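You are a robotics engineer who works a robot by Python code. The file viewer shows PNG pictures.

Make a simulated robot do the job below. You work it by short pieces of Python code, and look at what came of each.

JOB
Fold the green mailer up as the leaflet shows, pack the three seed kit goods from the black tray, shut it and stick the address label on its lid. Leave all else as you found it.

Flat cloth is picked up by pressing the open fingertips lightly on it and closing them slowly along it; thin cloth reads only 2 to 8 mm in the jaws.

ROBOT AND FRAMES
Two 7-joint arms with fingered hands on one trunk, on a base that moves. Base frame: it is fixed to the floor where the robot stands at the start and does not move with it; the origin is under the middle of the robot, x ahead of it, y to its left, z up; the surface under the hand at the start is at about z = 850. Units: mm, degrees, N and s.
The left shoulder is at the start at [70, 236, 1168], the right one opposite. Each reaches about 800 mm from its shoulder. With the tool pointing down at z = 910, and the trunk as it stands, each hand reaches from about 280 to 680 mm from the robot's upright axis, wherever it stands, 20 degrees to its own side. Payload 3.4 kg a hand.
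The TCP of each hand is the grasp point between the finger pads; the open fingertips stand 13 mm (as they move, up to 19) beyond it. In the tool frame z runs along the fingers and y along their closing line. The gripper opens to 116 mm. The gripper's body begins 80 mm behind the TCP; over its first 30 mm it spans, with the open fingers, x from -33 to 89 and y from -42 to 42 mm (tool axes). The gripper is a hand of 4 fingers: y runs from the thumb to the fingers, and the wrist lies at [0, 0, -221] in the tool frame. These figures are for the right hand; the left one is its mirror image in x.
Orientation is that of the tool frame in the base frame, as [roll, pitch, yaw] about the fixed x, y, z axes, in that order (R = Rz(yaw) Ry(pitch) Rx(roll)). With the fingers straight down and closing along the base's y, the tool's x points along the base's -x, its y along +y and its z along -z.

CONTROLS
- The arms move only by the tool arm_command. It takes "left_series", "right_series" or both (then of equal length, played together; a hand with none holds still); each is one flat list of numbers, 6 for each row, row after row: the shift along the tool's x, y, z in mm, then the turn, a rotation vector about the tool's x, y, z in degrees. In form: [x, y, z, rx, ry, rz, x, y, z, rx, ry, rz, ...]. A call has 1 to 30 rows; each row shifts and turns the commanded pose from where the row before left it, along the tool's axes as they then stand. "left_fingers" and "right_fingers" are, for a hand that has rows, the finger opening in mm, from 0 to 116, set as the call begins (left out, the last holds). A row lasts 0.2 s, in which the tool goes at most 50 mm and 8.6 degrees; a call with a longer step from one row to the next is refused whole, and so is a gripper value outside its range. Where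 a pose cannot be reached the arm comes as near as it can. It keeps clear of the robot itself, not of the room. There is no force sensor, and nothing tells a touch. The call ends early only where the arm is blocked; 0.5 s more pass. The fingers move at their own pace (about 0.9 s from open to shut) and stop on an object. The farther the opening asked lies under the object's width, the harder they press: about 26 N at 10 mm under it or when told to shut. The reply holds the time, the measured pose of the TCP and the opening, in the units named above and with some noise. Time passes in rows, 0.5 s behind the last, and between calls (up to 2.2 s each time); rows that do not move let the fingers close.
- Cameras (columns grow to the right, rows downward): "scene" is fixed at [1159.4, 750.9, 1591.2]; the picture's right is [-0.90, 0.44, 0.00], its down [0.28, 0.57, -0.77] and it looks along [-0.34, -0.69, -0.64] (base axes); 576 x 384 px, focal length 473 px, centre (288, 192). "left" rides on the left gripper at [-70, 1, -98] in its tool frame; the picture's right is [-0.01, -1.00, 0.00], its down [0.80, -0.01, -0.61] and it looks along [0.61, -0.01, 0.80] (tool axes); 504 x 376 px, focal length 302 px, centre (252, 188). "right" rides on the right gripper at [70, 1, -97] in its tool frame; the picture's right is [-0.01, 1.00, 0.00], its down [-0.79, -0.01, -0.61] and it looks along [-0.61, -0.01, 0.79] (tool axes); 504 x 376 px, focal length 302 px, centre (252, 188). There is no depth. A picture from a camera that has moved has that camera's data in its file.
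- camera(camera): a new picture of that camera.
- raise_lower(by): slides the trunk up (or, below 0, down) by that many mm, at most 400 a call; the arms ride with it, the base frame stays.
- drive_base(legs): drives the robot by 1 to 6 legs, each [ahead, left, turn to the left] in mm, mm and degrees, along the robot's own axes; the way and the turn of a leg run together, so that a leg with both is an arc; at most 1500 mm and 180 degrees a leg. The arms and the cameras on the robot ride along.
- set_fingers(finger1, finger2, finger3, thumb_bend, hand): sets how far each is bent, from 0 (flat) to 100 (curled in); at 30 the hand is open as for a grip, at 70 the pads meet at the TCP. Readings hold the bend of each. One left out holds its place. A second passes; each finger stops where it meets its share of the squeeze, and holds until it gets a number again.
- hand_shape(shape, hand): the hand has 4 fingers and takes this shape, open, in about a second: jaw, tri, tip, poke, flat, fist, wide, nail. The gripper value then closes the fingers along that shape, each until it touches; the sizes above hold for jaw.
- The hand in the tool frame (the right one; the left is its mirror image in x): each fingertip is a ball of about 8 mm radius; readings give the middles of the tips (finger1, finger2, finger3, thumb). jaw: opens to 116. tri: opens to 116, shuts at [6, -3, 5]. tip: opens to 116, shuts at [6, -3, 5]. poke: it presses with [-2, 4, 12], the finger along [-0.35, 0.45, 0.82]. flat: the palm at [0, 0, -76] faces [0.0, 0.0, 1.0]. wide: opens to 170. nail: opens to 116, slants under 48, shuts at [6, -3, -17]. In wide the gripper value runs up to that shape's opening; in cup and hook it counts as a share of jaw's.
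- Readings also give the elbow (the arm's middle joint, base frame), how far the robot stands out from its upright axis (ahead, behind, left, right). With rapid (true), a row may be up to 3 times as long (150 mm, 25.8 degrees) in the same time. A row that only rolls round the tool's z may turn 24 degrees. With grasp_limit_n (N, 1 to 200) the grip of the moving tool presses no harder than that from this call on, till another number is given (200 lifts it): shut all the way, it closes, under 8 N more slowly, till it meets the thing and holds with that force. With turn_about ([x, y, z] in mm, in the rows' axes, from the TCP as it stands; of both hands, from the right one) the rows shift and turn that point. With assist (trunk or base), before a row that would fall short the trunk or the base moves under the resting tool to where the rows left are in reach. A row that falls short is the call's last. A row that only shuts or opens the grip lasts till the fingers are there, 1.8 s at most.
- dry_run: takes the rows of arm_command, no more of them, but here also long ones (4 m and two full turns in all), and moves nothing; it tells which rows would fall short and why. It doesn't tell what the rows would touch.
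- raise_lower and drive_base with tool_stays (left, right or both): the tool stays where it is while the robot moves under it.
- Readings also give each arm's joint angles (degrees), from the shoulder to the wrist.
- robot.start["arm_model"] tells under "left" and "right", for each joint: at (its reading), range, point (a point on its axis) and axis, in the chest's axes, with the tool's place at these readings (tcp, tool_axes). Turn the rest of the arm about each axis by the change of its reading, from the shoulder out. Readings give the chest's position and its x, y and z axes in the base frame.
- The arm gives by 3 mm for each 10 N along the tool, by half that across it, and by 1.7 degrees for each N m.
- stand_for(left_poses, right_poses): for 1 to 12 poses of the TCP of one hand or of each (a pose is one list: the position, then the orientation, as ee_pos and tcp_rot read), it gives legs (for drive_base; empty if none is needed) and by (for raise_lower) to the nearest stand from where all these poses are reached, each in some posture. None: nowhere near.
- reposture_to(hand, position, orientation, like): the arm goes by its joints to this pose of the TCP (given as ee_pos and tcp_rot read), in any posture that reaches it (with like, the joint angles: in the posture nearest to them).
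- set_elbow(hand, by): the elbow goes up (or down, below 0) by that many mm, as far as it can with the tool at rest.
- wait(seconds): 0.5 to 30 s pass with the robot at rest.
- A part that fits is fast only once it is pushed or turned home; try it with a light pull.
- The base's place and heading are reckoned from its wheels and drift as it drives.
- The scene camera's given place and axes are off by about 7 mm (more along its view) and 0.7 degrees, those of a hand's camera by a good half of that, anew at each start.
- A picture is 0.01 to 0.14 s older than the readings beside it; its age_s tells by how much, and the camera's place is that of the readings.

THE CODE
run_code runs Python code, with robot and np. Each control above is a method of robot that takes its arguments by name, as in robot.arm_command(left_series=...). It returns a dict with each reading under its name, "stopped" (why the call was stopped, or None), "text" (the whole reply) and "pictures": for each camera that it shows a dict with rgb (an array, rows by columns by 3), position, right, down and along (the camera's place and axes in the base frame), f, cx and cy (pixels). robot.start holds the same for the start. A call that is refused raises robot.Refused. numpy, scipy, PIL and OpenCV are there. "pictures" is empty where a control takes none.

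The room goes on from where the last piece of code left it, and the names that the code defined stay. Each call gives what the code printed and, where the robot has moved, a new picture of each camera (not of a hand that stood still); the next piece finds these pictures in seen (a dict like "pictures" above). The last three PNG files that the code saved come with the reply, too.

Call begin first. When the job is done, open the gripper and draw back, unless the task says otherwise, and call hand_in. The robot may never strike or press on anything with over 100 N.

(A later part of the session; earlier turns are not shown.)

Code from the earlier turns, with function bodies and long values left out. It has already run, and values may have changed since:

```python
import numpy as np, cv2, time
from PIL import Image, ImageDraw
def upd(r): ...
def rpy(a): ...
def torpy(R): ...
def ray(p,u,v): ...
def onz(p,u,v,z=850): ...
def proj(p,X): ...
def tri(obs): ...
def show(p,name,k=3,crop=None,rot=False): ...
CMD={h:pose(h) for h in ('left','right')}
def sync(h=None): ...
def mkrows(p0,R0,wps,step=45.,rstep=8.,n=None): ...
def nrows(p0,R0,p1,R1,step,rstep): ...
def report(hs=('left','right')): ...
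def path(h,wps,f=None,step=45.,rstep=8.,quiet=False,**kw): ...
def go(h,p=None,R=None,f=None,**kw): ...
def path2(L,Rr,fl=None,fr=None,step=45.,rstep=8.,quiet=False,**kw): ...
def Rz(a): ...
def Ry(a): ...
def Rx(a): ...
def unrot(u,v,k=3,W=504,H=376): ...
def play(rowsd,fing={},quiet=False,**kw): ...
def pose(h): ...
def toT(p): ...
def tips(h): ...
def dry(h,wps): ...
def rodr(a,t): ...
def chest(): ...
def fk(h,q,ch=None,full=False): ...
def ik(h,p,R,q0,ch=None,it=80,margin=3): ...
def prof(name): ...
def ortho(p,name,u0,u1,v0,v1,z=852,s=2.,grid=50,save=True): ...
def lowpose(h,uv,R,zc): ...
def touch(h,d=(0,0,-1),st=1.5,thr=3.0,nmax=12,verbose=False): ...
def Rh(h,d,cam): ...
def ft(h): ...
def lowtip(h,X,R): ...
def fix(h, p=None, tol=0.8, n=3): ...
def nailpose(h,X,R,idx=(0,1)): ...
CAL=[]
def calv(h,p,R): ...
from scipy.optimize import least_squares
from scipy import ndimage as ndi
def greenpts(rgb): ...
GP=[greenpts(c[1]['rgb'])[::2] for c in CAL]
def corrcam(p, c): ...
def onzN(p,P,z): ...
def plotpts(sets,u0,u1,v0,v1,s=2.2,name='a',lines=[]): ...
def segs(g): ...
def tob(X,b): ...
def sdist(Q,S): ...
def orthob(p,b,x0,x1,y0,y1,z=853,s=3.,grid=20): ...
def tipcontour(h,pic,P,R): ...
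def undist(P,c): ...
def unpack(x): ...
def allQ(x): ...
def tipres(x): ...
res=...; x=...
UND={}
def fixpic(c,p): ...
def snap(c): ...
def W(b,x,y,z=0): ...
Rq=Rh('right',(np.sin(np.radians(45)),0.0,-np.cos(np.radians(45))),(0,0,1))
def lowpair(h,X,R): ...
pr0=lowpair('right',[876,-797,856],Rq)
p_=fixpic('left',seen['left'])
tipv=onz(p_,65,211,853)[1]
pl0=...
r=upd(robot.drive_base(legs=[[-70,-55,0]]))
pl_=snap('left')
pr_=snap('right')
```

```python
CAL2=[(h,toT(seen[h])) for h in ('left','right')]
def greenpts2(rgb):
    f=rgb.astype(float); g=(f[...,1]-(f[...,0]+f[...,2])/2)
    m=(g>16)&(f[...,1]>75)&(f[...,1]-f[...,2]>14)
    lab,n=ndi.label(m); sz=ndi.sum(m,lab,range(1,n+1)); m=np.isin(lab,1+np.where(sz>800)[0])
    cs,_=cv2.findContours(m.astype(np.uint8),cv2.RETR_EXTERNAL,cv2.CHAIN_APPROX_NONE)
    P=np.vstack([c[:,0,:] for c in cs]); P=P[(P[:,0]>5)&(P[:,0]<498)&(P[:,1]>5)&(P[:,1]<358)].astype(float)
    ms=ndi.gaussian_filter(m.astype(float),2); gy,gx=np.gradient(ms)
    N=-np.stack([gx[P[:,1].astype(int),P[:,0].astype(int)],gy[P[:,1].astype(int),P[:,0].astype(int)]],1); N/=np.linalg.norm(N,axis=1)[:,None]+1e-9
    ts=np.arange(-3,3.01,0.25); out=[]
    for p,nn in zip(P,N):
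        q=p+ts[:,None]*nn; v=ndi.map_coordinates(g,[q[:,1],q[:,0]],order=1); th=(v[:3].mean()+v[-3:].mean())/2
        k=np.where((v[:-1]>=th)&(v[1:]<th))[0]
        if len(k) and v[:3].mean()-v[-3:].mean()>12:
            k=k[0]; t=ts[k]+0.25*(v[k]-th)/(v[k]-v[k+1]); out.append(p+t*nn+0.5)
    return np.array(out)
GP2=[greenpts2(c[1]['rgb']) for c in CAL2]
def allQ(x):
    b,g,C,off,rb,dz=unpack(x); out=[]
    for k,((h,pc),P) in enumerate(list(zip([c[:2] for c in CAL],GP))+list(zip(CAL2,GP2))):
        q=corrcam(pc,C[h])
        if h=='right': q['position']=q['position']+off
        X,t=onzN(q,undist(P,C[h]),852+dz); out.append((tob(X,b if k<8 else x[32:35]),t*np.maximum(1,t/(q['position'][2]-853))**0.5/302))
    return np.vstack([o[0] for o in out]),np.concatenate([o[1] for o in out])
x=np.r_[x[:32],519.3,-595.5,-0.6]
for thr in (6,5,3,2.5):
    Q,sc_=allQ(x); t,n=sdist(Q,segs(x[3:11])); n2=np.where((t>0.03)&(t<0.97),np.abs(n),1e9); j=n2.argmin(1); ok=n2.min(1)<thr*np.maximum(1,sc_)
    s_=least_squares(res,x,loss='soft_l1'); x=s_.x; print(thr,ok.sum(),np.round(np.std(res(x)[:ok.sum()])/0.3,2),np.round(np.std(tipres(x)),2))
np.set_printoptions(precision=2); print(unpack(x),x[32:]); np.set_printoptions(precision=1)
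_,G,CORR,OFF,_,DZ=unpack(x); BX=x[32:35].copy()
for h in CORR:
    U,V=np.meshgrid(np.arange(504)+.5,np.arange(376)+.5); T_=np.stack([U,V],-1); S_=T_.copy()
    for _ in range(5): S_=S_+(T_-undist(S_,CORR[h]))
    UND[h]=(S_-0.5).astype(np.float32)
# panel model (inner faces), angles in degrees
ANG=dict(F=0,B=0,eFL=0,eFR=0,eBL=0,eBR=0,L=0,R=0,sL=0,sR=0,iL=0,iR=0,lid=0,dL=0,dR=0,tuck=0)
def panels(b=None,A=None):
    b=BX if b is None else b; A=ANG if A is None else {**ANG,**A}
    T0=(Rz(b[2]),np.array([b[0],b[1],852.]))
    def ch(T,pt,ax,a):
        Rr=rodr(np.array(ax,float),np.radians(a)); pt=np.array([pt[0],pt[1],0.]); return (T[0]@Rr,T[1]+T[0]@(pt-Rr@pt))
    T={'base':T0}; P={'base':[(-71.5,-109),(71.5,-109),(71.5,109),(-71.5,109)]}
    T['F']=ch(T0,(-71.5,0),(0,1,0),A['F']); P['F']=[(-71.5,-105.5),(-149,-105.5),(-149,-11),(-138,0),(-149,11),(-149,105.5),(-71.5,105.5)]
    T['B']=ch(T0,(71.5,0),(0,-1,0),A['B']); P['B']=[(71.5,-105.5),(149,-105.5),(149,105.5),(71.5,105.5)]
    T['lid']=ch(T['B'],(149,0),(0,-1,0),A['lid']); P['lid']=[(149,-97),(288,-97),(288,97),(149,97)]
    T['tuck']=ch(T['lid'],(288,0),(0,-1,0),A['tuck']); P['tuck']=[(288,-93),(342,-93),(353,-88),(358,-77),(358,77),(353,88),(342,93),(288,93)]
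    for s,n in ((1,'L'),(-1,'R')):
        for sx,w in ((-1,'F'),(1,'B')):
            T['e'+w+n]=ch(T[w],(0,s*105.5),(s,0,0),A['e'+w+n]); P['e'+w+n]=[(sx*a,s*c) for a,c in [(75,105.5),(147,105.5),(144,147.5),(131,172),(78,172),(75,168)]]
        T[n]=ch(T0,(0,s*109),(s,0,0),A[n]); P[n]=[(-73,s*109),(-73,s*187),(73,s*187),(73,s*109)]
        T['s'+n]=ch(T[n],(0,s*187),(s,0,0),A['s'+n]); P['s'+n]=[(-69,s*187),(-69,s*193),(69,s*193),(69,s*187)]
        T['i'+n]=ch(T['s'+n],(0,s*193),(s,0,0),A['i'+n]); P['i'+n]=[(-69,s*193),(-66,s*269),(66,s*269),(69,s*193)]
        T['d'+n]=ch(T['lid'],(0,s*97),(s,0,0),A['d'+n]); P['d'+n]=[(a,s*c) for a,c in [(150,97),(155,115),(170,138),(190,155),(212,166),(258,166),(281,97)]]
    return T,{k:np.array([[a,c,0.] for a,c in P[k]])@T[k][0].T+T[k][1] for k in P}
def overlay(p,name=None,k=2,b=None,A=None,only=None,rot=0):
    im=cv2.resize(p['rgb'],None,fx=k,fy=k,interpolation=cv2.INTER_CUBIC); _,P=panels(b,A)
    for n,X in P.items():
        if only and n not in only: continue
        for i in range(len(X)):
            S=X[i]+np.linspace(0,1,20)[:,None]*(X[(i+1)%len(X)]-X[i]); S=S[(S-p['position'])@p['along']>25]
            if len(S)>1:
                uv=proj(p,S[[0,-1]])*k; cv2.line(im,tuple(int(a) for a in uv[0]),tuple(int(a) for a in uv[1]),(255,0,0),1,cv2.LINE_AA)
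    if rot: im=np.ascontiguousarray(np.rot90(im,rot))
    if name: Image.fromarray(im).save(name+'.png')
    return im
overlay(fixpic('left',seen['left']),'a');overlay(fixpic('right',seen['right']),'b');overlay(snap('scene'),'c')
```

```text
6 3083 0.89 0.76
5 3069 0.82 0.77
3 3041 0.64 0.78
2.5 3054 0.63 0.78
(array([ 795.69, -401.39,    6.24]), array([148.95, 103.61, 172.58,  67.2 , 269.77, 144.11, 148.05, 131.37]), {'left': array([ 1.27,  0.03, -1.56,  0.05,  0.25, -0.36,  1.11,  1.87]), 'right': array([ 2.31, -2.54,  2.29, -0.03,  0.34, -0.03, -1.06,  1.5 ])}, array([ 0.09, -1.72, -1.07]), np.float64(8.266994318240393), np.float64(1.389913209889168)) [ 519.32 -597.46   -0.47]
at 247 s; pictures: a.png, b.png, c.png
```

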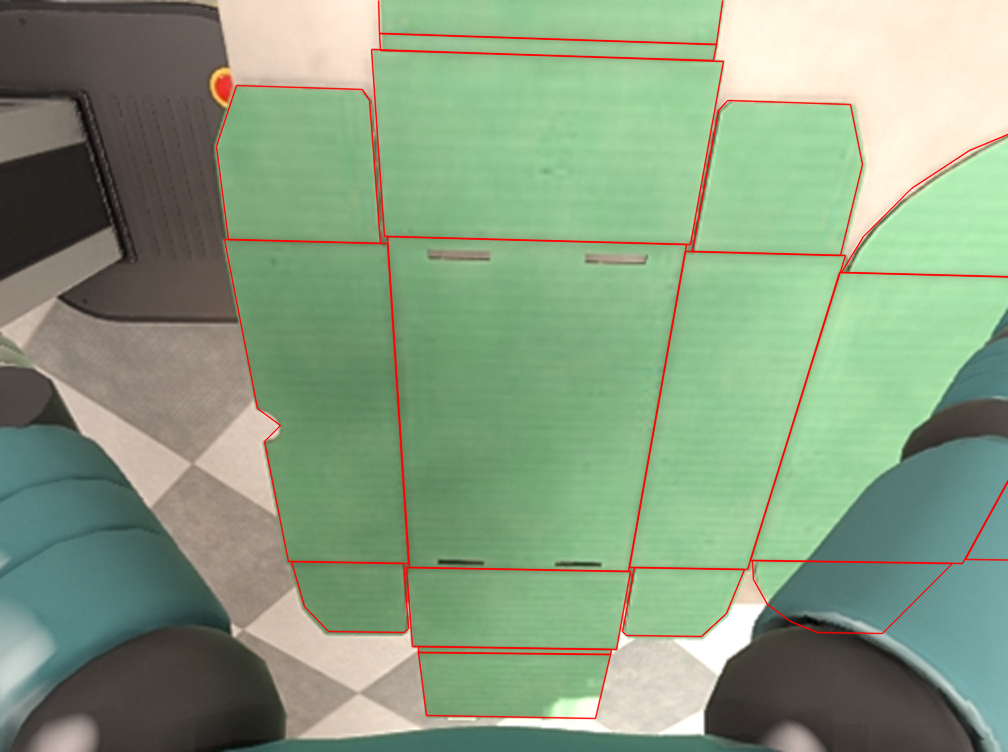

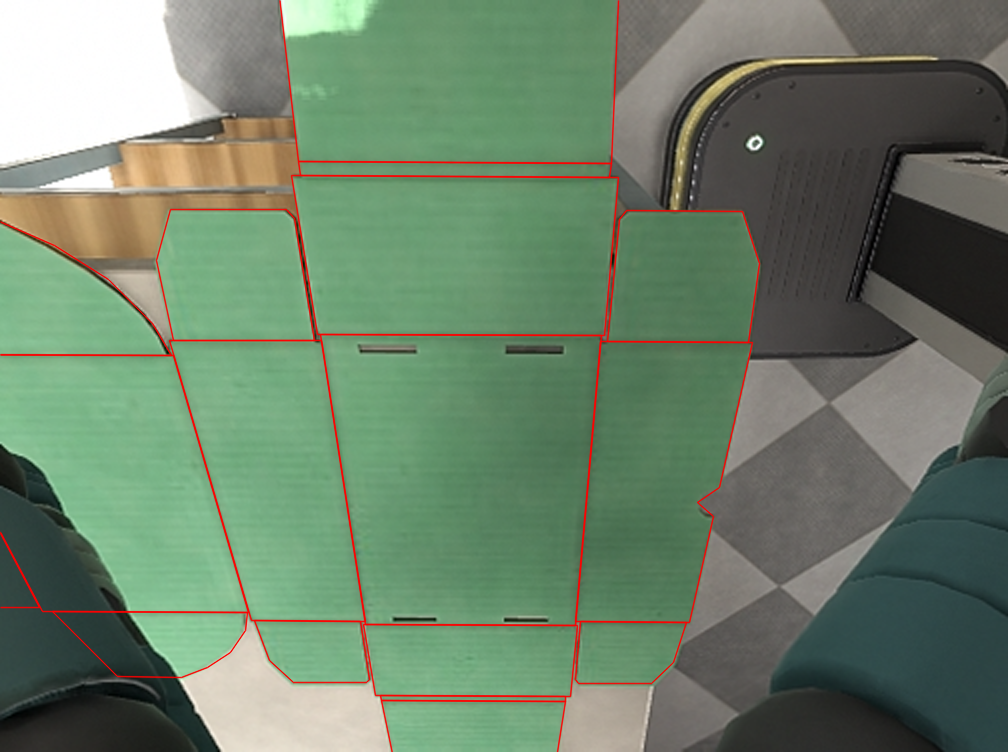

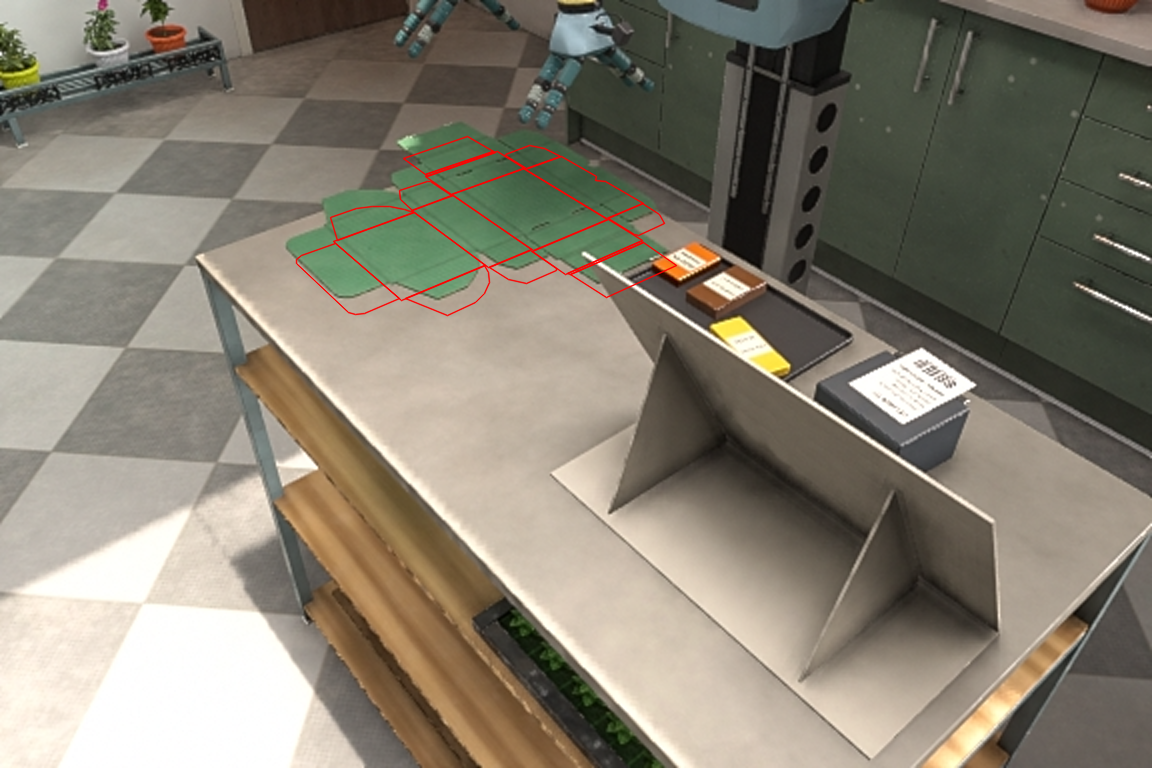

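```python
SCC=np.array([0,0,0,-np.degrees(8.3/473),np.degrees(5/473),0])
def snap(c):
    p=fixpic(c,robot.camera(camera=c)['pictures'][c])
    return corrcam(p,SCC) if c=='scene' else p
def sd(a): return np.sin(np.radians(a))
def cd(a): return np.cos(np.radians(a))
def BD(v): return Rz(BX[2])@np.array(v,float)
def press(h,X,R,depth=3.5,zc=860.5):
    # lowest pair of tips to X (xy), then press
    go(h,lowpair(h,[X[0],X[1],zc+8],R),R,step=20,quiet=True)
    t=np.sort(tips(h)[:,2])[:2].mean()
    go(h,CMD[h][0]+[0,0,zc-depth-t],step=4,quiet=True)
    print('press',h,'err',pose(h)[0]-CMD[h][0],'tips z',tips(h)[:,2])
upd(robot.hand_shape(shape='jaw',hand='left')); upd(robot.hand_shape(shape='nail',hand='right'))
RLh=Rh('left',(0,-sd(24),-cd(24)),(0,1,0))
RRk=Rh('right',(sd(35),0,-cd(35)),(0,-1,0))
path2([(W(BX,35,50,90),RLh)],[([375,-640,930],RRk)],fl=14,fr=46); upd(robot.wait(seconds=0.7))
press('left',W(BX,35,60),RLh)
def pairpose(h,X,R,idx=(0,1)): return np.array(X,float)-R@ft(h)[list(idx)].mean(0)
print(ft('right'))
go('right',pairpose('right',[350,-637,880],RRk),RRk,quiet=True)
go('right',pairpose('right',[350,-637,838],RRk),RRk,step=15); print(tips('right'))
```

```text
left: p=[ 556.1 -547.3  941.1] err=[1.3 0.5 1.1] rerr=[-0.2 -0.2 -0.1] w=16.6 q=[  93.1   29.3 -100.4   79.   -68.4   64.    43.4]
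 right: p=[ 376.4 -641.6  928.9] err=[ 1.4 -1.6 -1.1] rerr=[0.1 0.  0.2] w=45.9 q=[  93.5   24.9 -107.7  138.8 -131.9   92.8  117.6]
press left err [0.1 0.6 6.6] tips z [863.3 878.5 878.5 864. ]
[[ 18.6  27.6 -13.8]
 [-18.6  28.1 -14.2]
 [-18.8 -27.4 -14.1]
 [ 18.8 -28.1 -13.9]]
 right: p=[ 380.2 -636.6  842. ] err=[-0.7  0.4 -0.5] rerr=[-0.   0.   0.1] w=46.1 q=[  86.1   20.5 -119.   130.2 -144.9   87.   121.6]
[[ 349.7 -655.3  837.5]
 [ 349.  -618.1  837.5]
 [ 394.5 -617.8  869.3]
 [ 395.2 -655.4  869.5]]
at 255 s; pictures: scene, right, left
```

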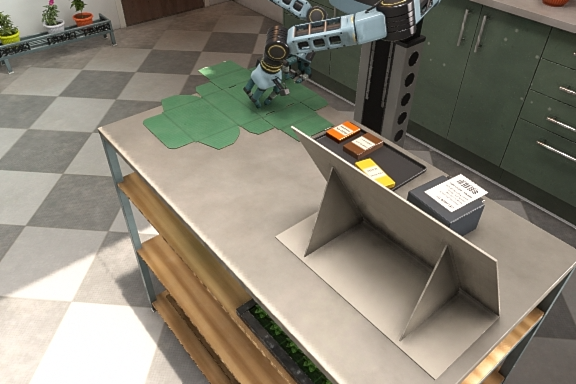

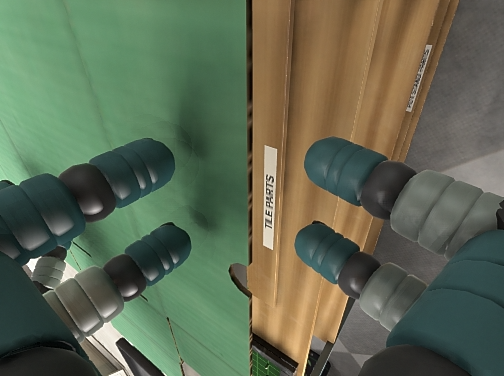

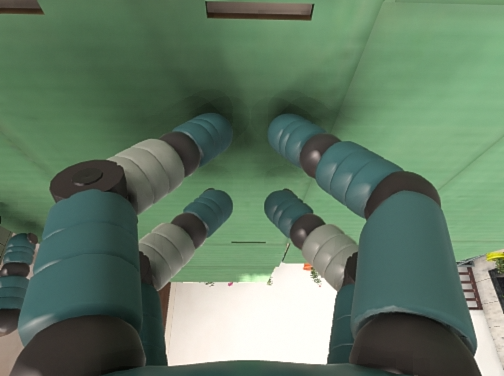

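```python
go('left',CMD['left'][0]+[0,0,2],quiet=True)
def arcF(th,r,y,off=11): return W(BX,-71.5-r*cd(th)-off*sd(th),y,3+r*sd(th)-off*cd(th))
go('right',pairpose('right',[376,-637,838],RRk),step=10,quiet=True)
path('right',[pairpose('right',arcF(th,r,-39),RRk) for th,r in [(0,71),(8,69),(16,66),(24,63),(32,62),(40,62),(50,62),(60,62)]],step=12)
overlay(snap('right'),'a',A=dict(F=60)); overlay(snap('left'),'b',A=dict(F=60))
```

```text
right: p=[ 436.  -638.2  904.7] err=[-1.8 -2.6 -1. ] rerr=[ 0.  -0.2  0.4] w=46.4 q=[  93.7   25.7 -110.6  127.1 -133.5   82.8  109.6]
at 259 s; pictures: scene, right, a.png, b.png
```

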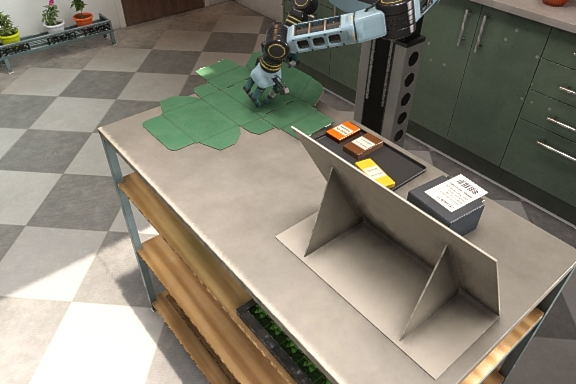

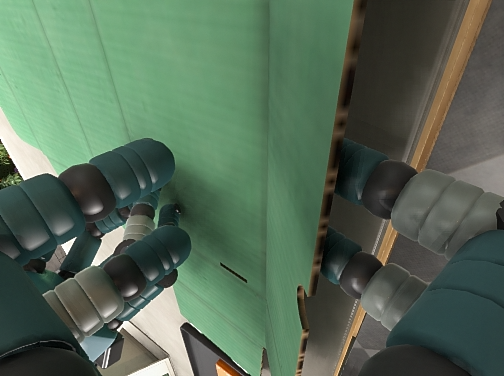

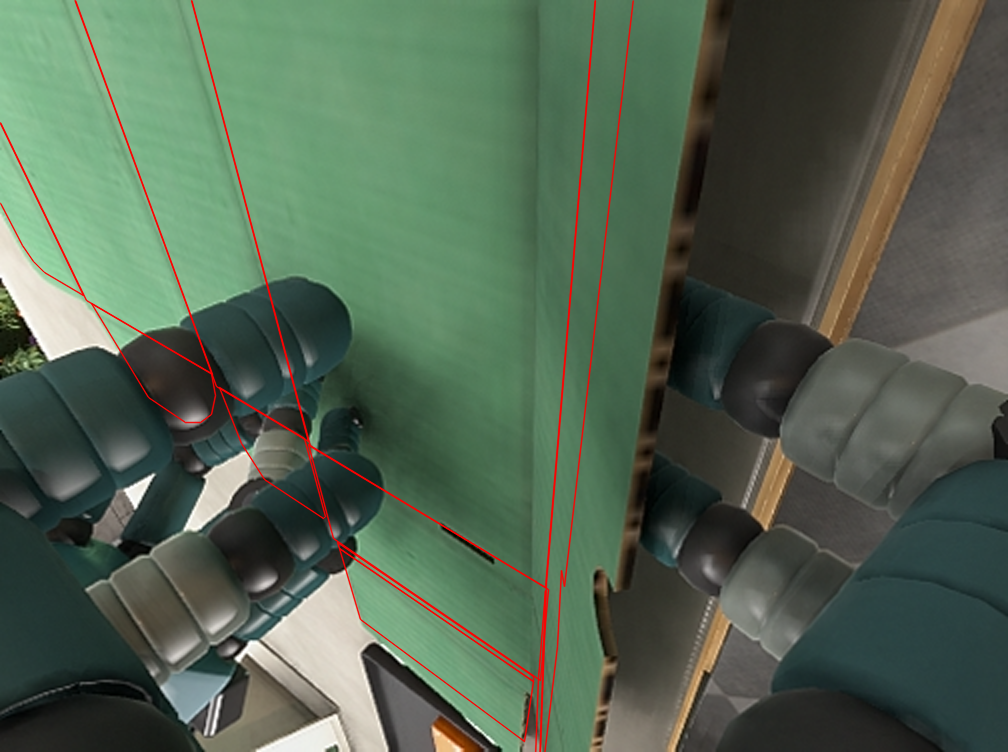

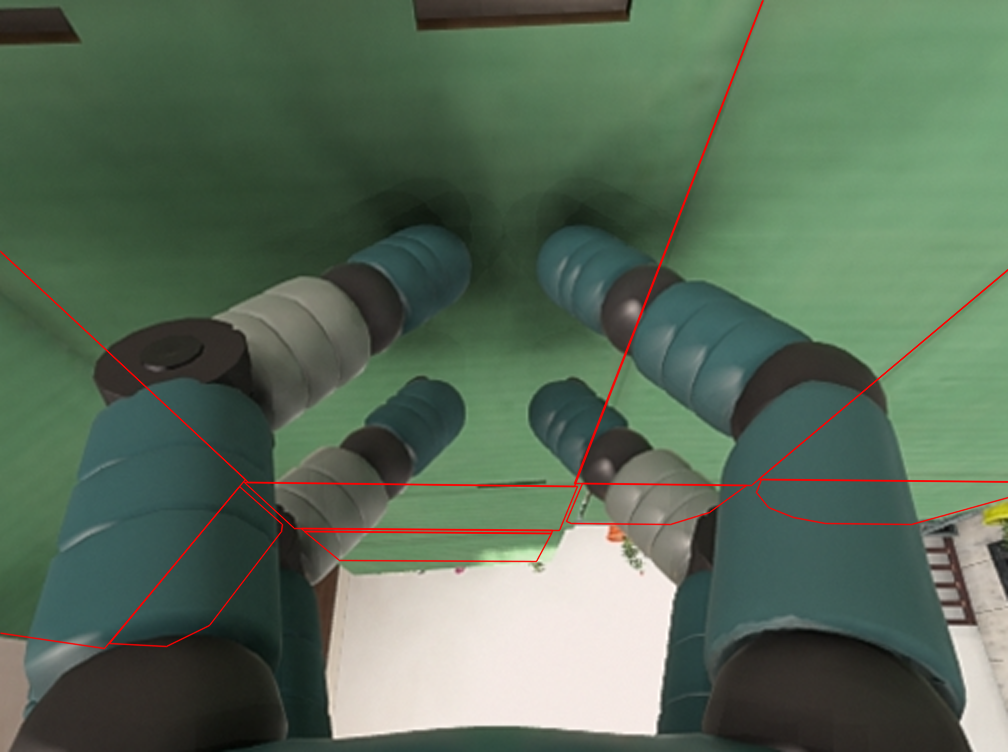

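```python
path('right',[pairpose('right',arcF(th,60,-39),RRk) for th in (70,80,90,100)],step=12)
im1=overlay(snap('right'),A=dict(F=100),k=1.5)
path('right',[pairpose('right',arcF(th,60,-39),RRk) for th in (85,70,55,40)],step=15)
im2=overlay(snap('right'),A=dict(F=70),k=1.5)
Image.fromarray(np.hstack([im1,im2])).save('a.png')
```

```text
right: p=[ 477.1 -636.8  918.1] err=[-0.8 -0.9 -0.4] rerr=[0.  0.  0.3] w=45.7 q=[  95.7   26.5 -109.2  120.6 -129.9   78.5  103. ]
 right: p=[ 425.  -637.6  886.6] err=[-0.3 -2.4 -0.4] rerr=[-0.1 -0.1  0.1] w=46.6 q=[  91.1   24.6 -112.7  127.5 -137.2   83.6  112.5]
at 263 s; pictures: scene, right, a.png
```

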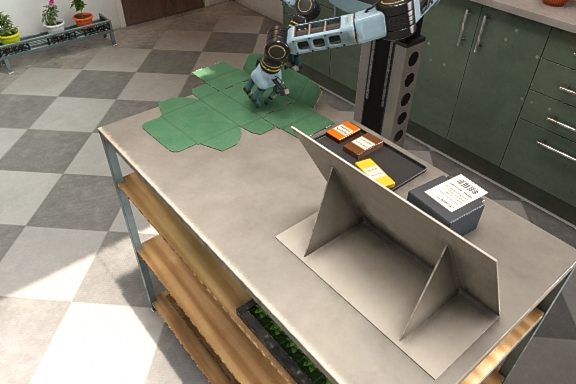

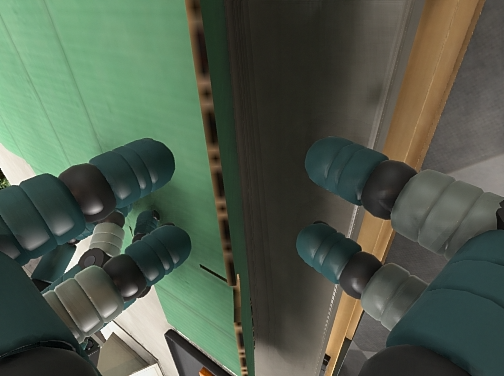

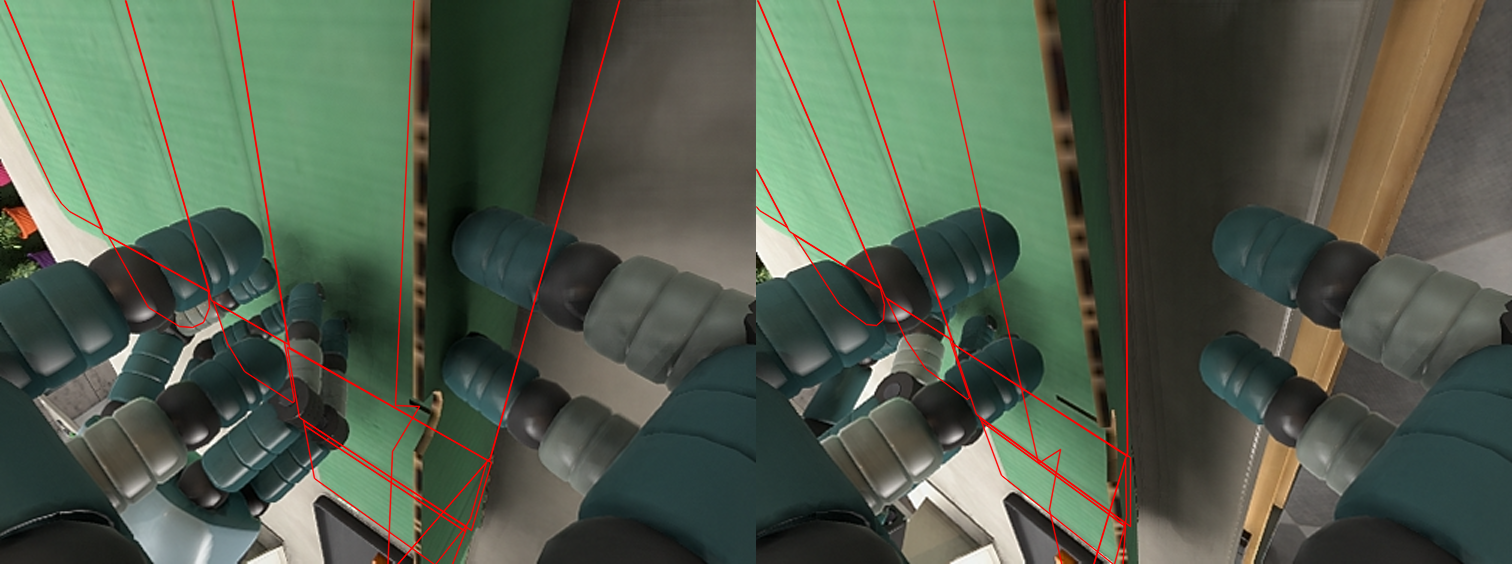

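```python
go('right',CMD['right'][0]+[-5,0,90],quiet=True)
upd(robot.hand_shape(shape='wide',hand='right'))
go('right',[480,-800,990],Rh('right',(0,0,-1),(0,-1,0)))
pr_=snap('right'); show(pr_,'a',3)
```

```text
right: p=[ 480.5 -802.9  987.4] err=[ 0.5 -2.9 -2.6] rerr=[ 0.4 -0.1  0.1] w=169.9 q=[100.6  52.  -96.7 105.  -83.1  89.5  52.9]
at 267 s; pictures: scene, right, a.png
```

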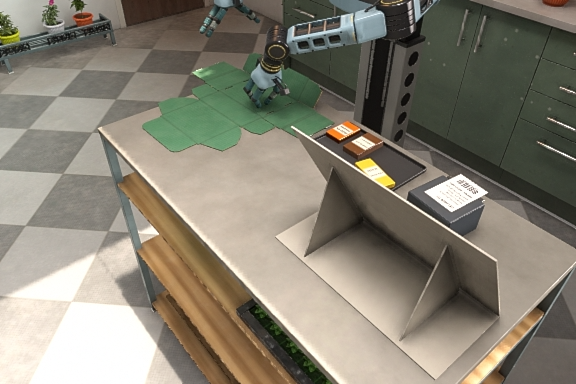

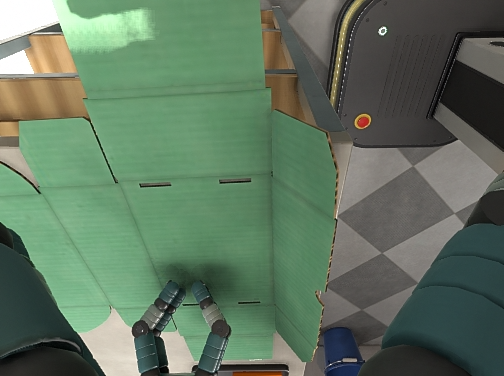

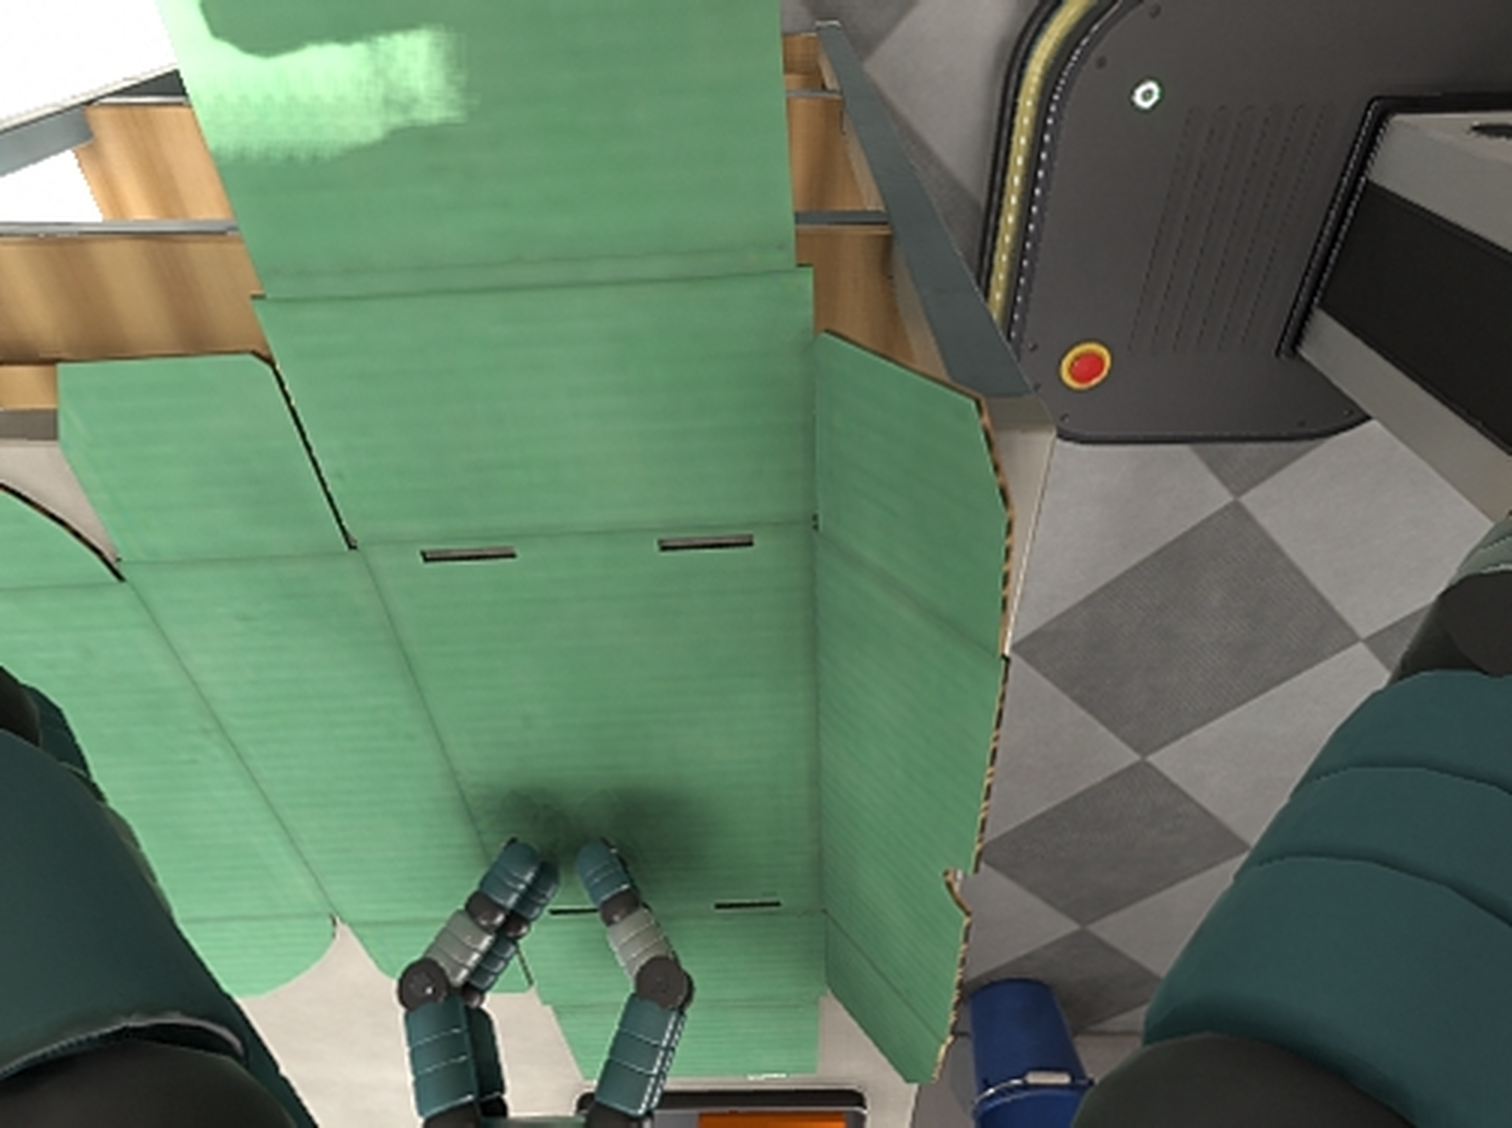

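```python
def fit(obs,free,k=3,apply=True,posefree=True):
    # obs: (pic,panel,x,y,u,v)
    global BX
    def r_(z):
        b=z[:3] if posefree else BX; T,_=panels(b,dict(zip(free,z[3:])))
        return np.concatenate([proj(p,T[n][0]@np.array([a,c,0.])+T[n][1])-np.array([u,v])/k for p,n,a,c,u,v in obs]+[(z[:3]-BX)*1e-3])
    s=least_squares(r_,np.r_[BX,[ANG[f] for f in free]])
    print('pose',s.x[:3],{f:round(float(a),1) for f,a in zip(free,s.x[3:])},'res',np.linalg.norm(r_(s.x)[:-3].reshape(-1,2),axis=1))
    if apply:
        if posefree: BX=s.x[:3].copy()
        ANG.update(dict(zip(free,s.x[3:])))
p=pr_
fit([(p,'R',-73,-187,812,267),(p,'R',73,-187,252,297),(p,'base',-38,-101.5,706,542),(p,'base',38,-101.5,468,554),(p,'base',-38,101.5,748,905),(p,'eBR',131,-172,58,364),
     (p,'eFR',-131,-172,975,402),(p,'F',-149,-105.5,1001,657),(p,'F',-149,-11,973,872),(p,'eFL',-131,172,905,1081)],['F'])
```

```text
pose [ 527.6 -600.9    3. ] {'F': 53.5} res [0.6 0.6 0.5 0.8 1.3 2.2 0.6 1.2 0.8 0.8]
at 267 s; pictures: none, as the robot has not moved
```

```python
go('left',CMD['left'][0]+[0,0,15],f=0,quiet=True)
RLh=Rh('left',BD((0,-sd(24),-cd(24))),BD((0,1,0)))
press('left',W(BX,46,25),RLh,depth=4,zc=863)
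upd(robot.hand_shape(shape='nail',hand='right'))
RRk=Rh('right',BD((sd(30),0,-cd(30))),BD((0,-1,0)))
go('right',[440,-690,990],RRk,f=46,quiet=True); upd(robot.wait(seconds=0.7))
go('right',pairpose('right',arcF(35,62,-68)+[0,0,50],RRk),quiet=True)
go('right',pairpose('right',arcF(35,62,-68),RRk),step=20,quiet=True)
path('right',[pairpose('right',arcF(th,60,-68),RRk) for th in (50,65,80,95,110,120,130)],step=12)
im1=overlay(snap('right'),A=dict(F=130),k=1.5)
path('right',[pairpose('right',arcF(th,60,-68),RRk) for th in (115,100,85,70)],step=15)
p=snap('right'); im2=overlay(p,A=dict(F=90),k=1.5)
Image.fromarray(np.hstack([im1,im2])).save('a.png')
```

```text
press left err [ 1.4 -1.7  4.8] tips z [862.9 878.3 878.4 863.9]
 right: p=[ 519.8 -669.8  908.6] err=[-1.5 -0.8  0.9] rerr=[0.1 0.2 0.5] w=46.0 q=[  92.5   33.7 -106.1  112.8 -124.7   70.7   85.4]
 right: p=[ 460.5 -673.5  906.2] err=[-0.  -1.6 -0.7] rerr=[ 0.1 -0.1  0.2] w=46.7 q=[  93.3   36.7 -107.9  126.  -128.5   76.    94.8]
at 280 s; pictures: scene, right, left, a.png
```

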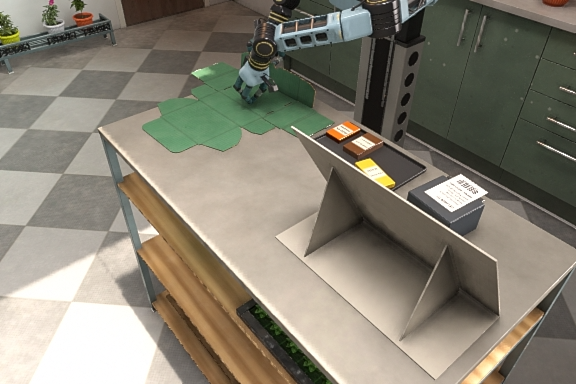

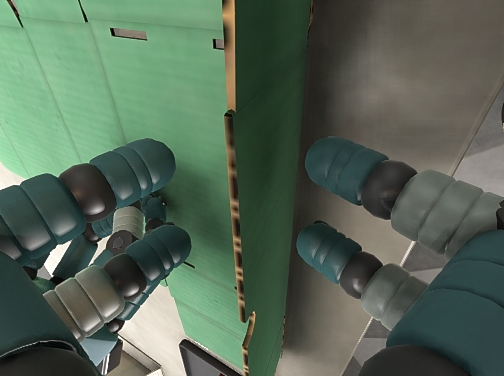

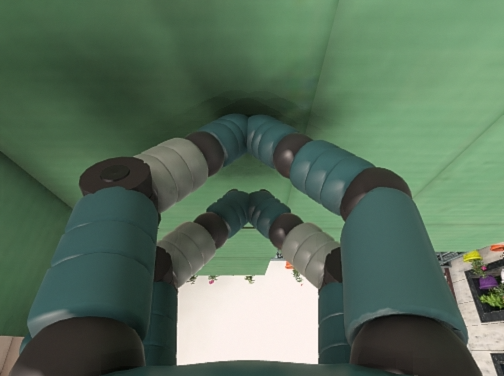

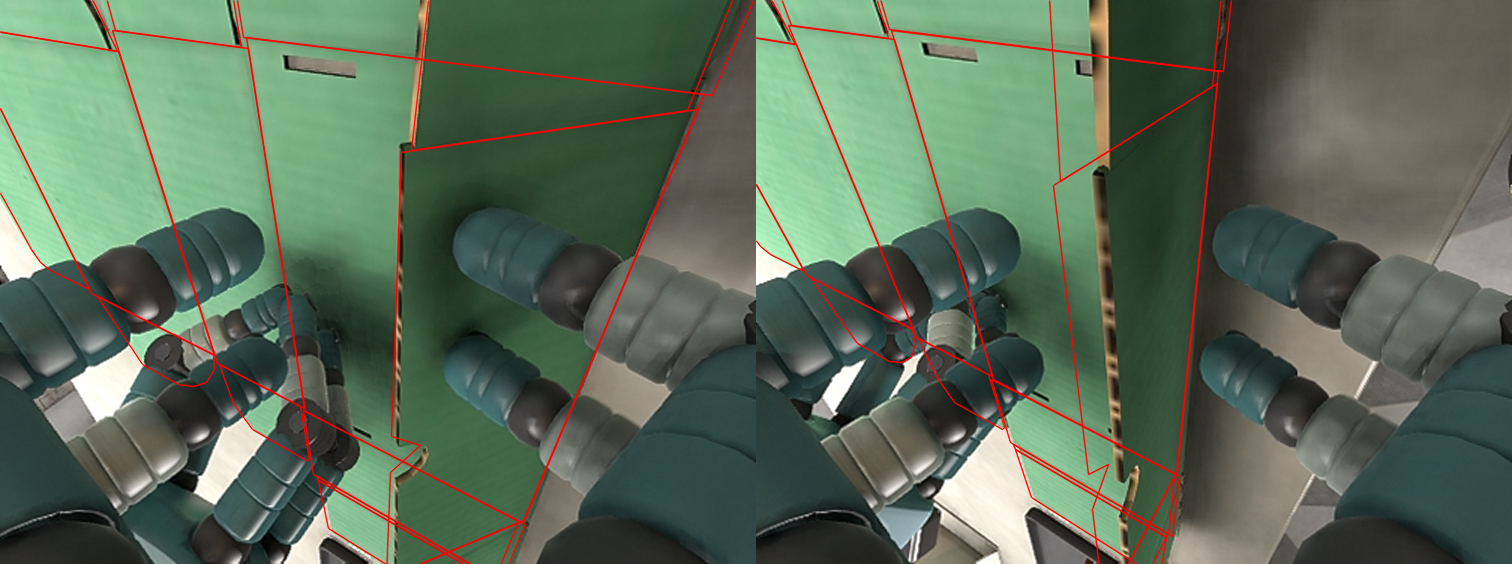

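```python
fit([(p,'F',-149,-105.5,1093-756,177),(p,'F',-149,-11,1117-756,480),(p,'base',38,-101.5,950-756,52)],['F'],k=1.5,posefree=False)
path('right',[pairpose('right',arcF(th,60,-68),RRk) for th in (85,100,115,128,138)],step=12)
upd(robot.wait(seconds=1))
im1=overlay(snap('right'),A=dict(F=138),k=1.5)
path('right',[pairpose('right',arcF(th,60,-68),RRk) for th in (120,100,85,70)],step=15)
upd(robot.wait(seconds=3))
p=snap('right'); im2=overlay(p,A=dict(F=90),k=1.5)
Image.fromarray(np.hstack([im1,im2])).save('a.png')
```

```text
pose [ 527.6 -600.9    3. ] {'F': 84.3} res [12.   5.6  5.2]
 right: p=[ 528.6 -669.7  905.1] err=[-0.2 -0.3  1.5] rerr=[0.1 0.2 0.3] w=45.7 q=[  93.4   32.8 -106.8  110.6 -123.5   69.5   84.6]
 right: p=[ 460.4 -672.7  907. ] err=[ 0.4 -0.  -0.2] rerr=[ 0.1 -0.1  0.2] w=46.5 q=[  93.2   36.9 -107.2  126.2 -128.1   76.5   94.4]
at 288 s; pictures: scene, a.png
```

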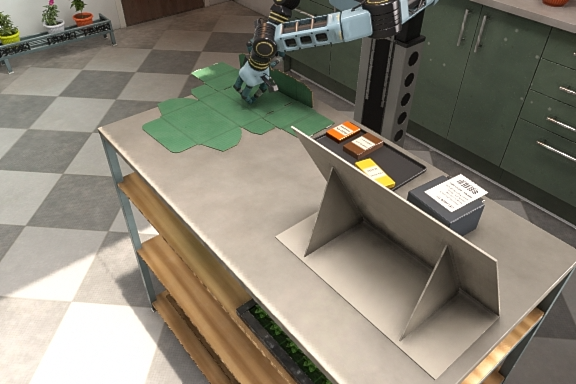

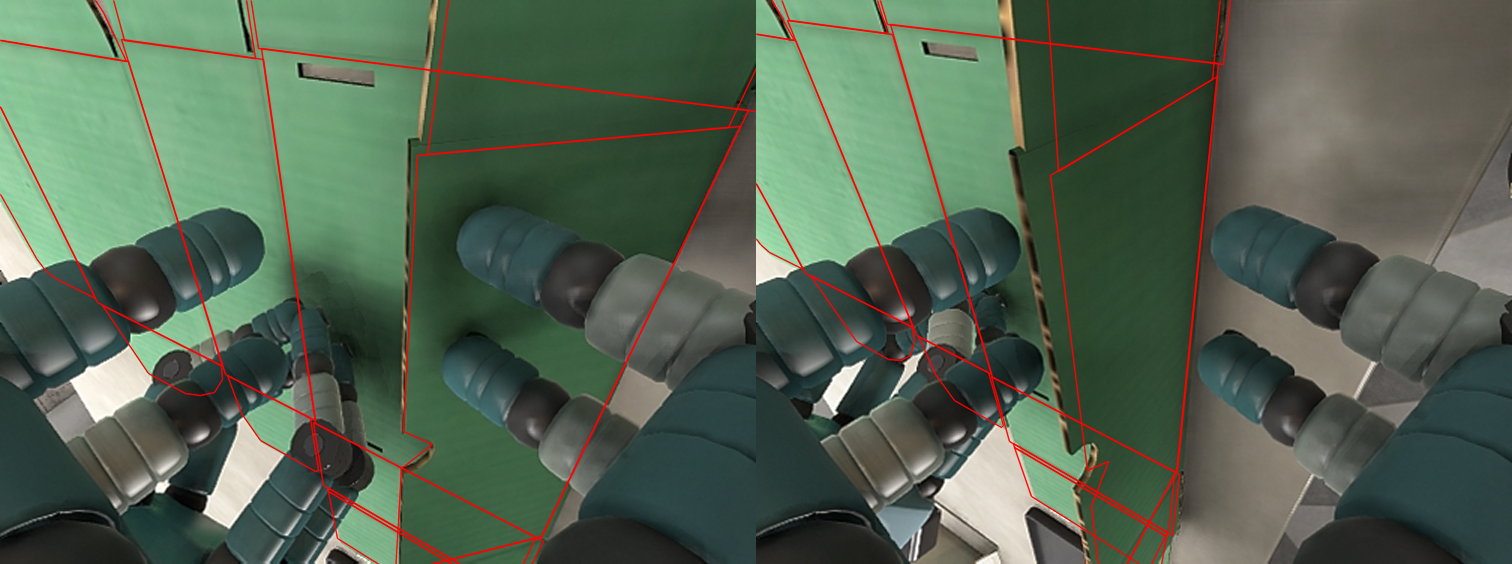

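```python
fit([(p,'F',-149,-105.5,1009-756,152),(p,'F',-149,-11,1066-756,452),(p,'base',38,-101.5,950-756,52)],['F'],k=1.5,posefree=False)
go('right',CMD['right'][0]+[-5,0,70],quiet=True)
go('left',CMD['left'][0]+[0,30,60],quiet=True); go('left',[520,-430,1000],Rh('left',(0,0,-1),(0,1,0)),quiet=True)
upd(robot.hand_shape(shape='jaw',hand='right')); upd(robot.hand_shape(shape='wide',hand='left'))
Rg=Rh('right',BD((-sd(4),0,-cd(4))),BD((0,-1,0)))
pg=W(BX,-68.5,-40,58)
go('right',pg+[0,0,60],Rg,f=40,quiet=True); upd(robot.wait(seconds=0.5))
go('right',pg,step=15); 
go('right',f=0,grasp_limit_n=12); print(tips('right'))
overlay(snap('left'),'a')
```

```text
pose [ 527.6 -600.9    3. ] {'F': 97.7} res [6.9 3.6 2. ]
 right: p=[ 462.4 -643.2  906.2] err=[ 1.1  1.2 -1.8] rerr=[-0.1  0.1  0.1] w=40.0 q=[ 90.1  23.9 -98.1  93.8 -86.8  83.6  66.7]
 right: p=[ 462.6 -643.9  907. ] err=[ 1.3  0.5 -1. ] rerr=[-0.   0.1  0.2] w=0.0 q=[ 90.2  24.1 -98.1  94.  -86.8  83.6  66.6]
[[ 456.6 -663.8  904.1]
 [ 453.8 -626.   904. ]
 [ 467.4 -624.6  903. ]
 [ 469.4 -662.7  901.9]]
at 300 s; pictures: scene, right, left, a.png
```

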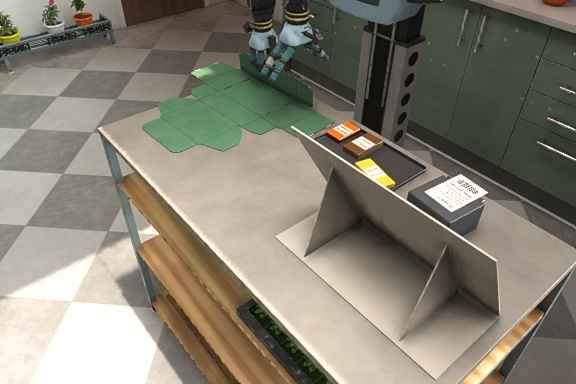

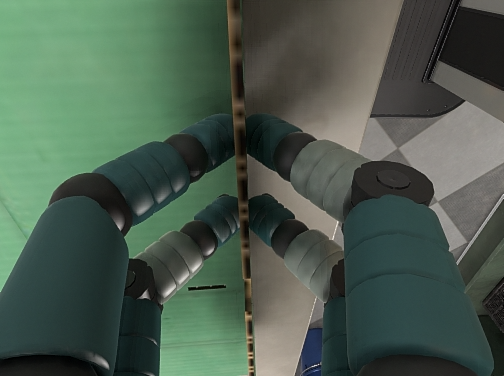

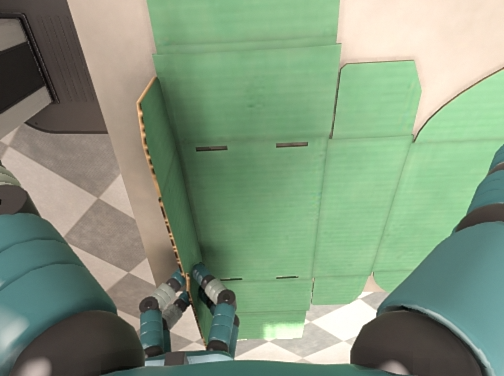

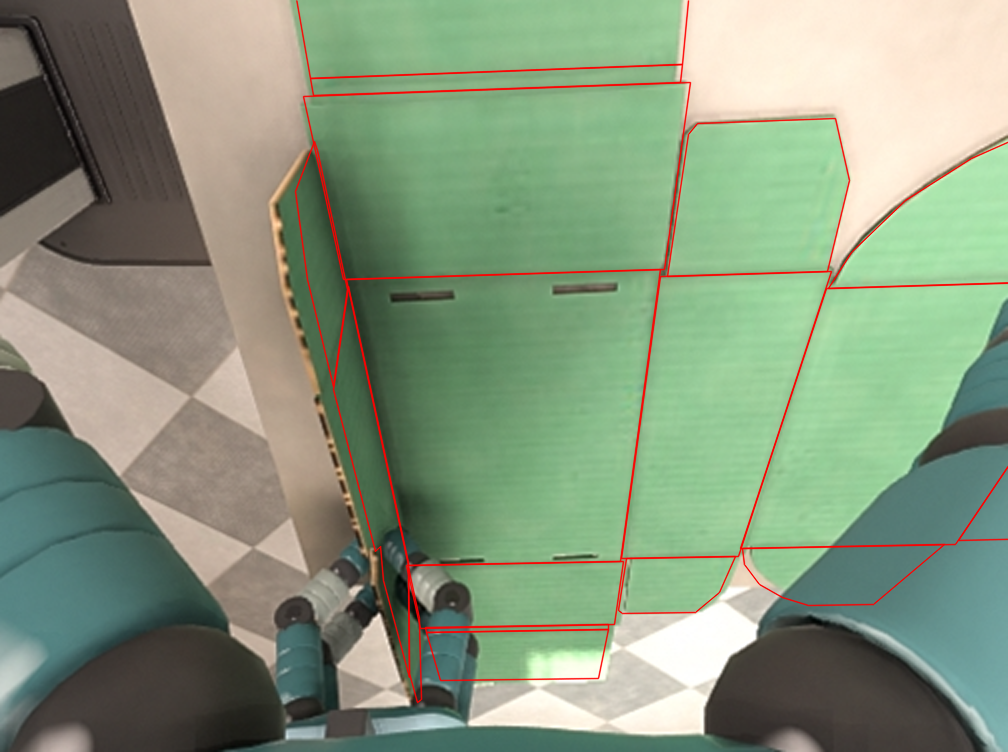

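```python
def carry(h,b1,step=10,dz=0):
    global BX
    p,R=CMD[h]; dR=Rz(b1[2]-BX[2]); p1=np.array([b1[0],b1[1],850+dz])+dR@(p-np.array([BX[0],BX[1],850]))
    go(h,p1,dR@R,step=step,rstep=2); BX=np.array(b1,float)
carry('right',[438,-608,-1.0])
go('right',f=40,quiet=True); go('right',CMD['right'][0]+[0,0,70],quiet=True)
go('left',[440,-430,1000],quiet=True)
upd(robot.hand_shape(shape='wide',hand='right'))
go('right',[520,-810,1000],Rh('right',(0,0,-1),(0,-1,0)),quiet=True)
ANG['F']=95
pl_=snap('left');pr_=snap('right'); overlay(pl_,'a'); overlay(pr_,'b')
```

```text
right: p=[ 367.1 -649.1  909.2] err=[-1.7 -2.4  1.2] rerr=[0.1 0.1 0.1] w=0.0 q=[ 90.6  31.2 -98.7 117.2 -89.5  82.5  87. ]
at 309 s; pictures: scene, right, left, a.png, b.png
```

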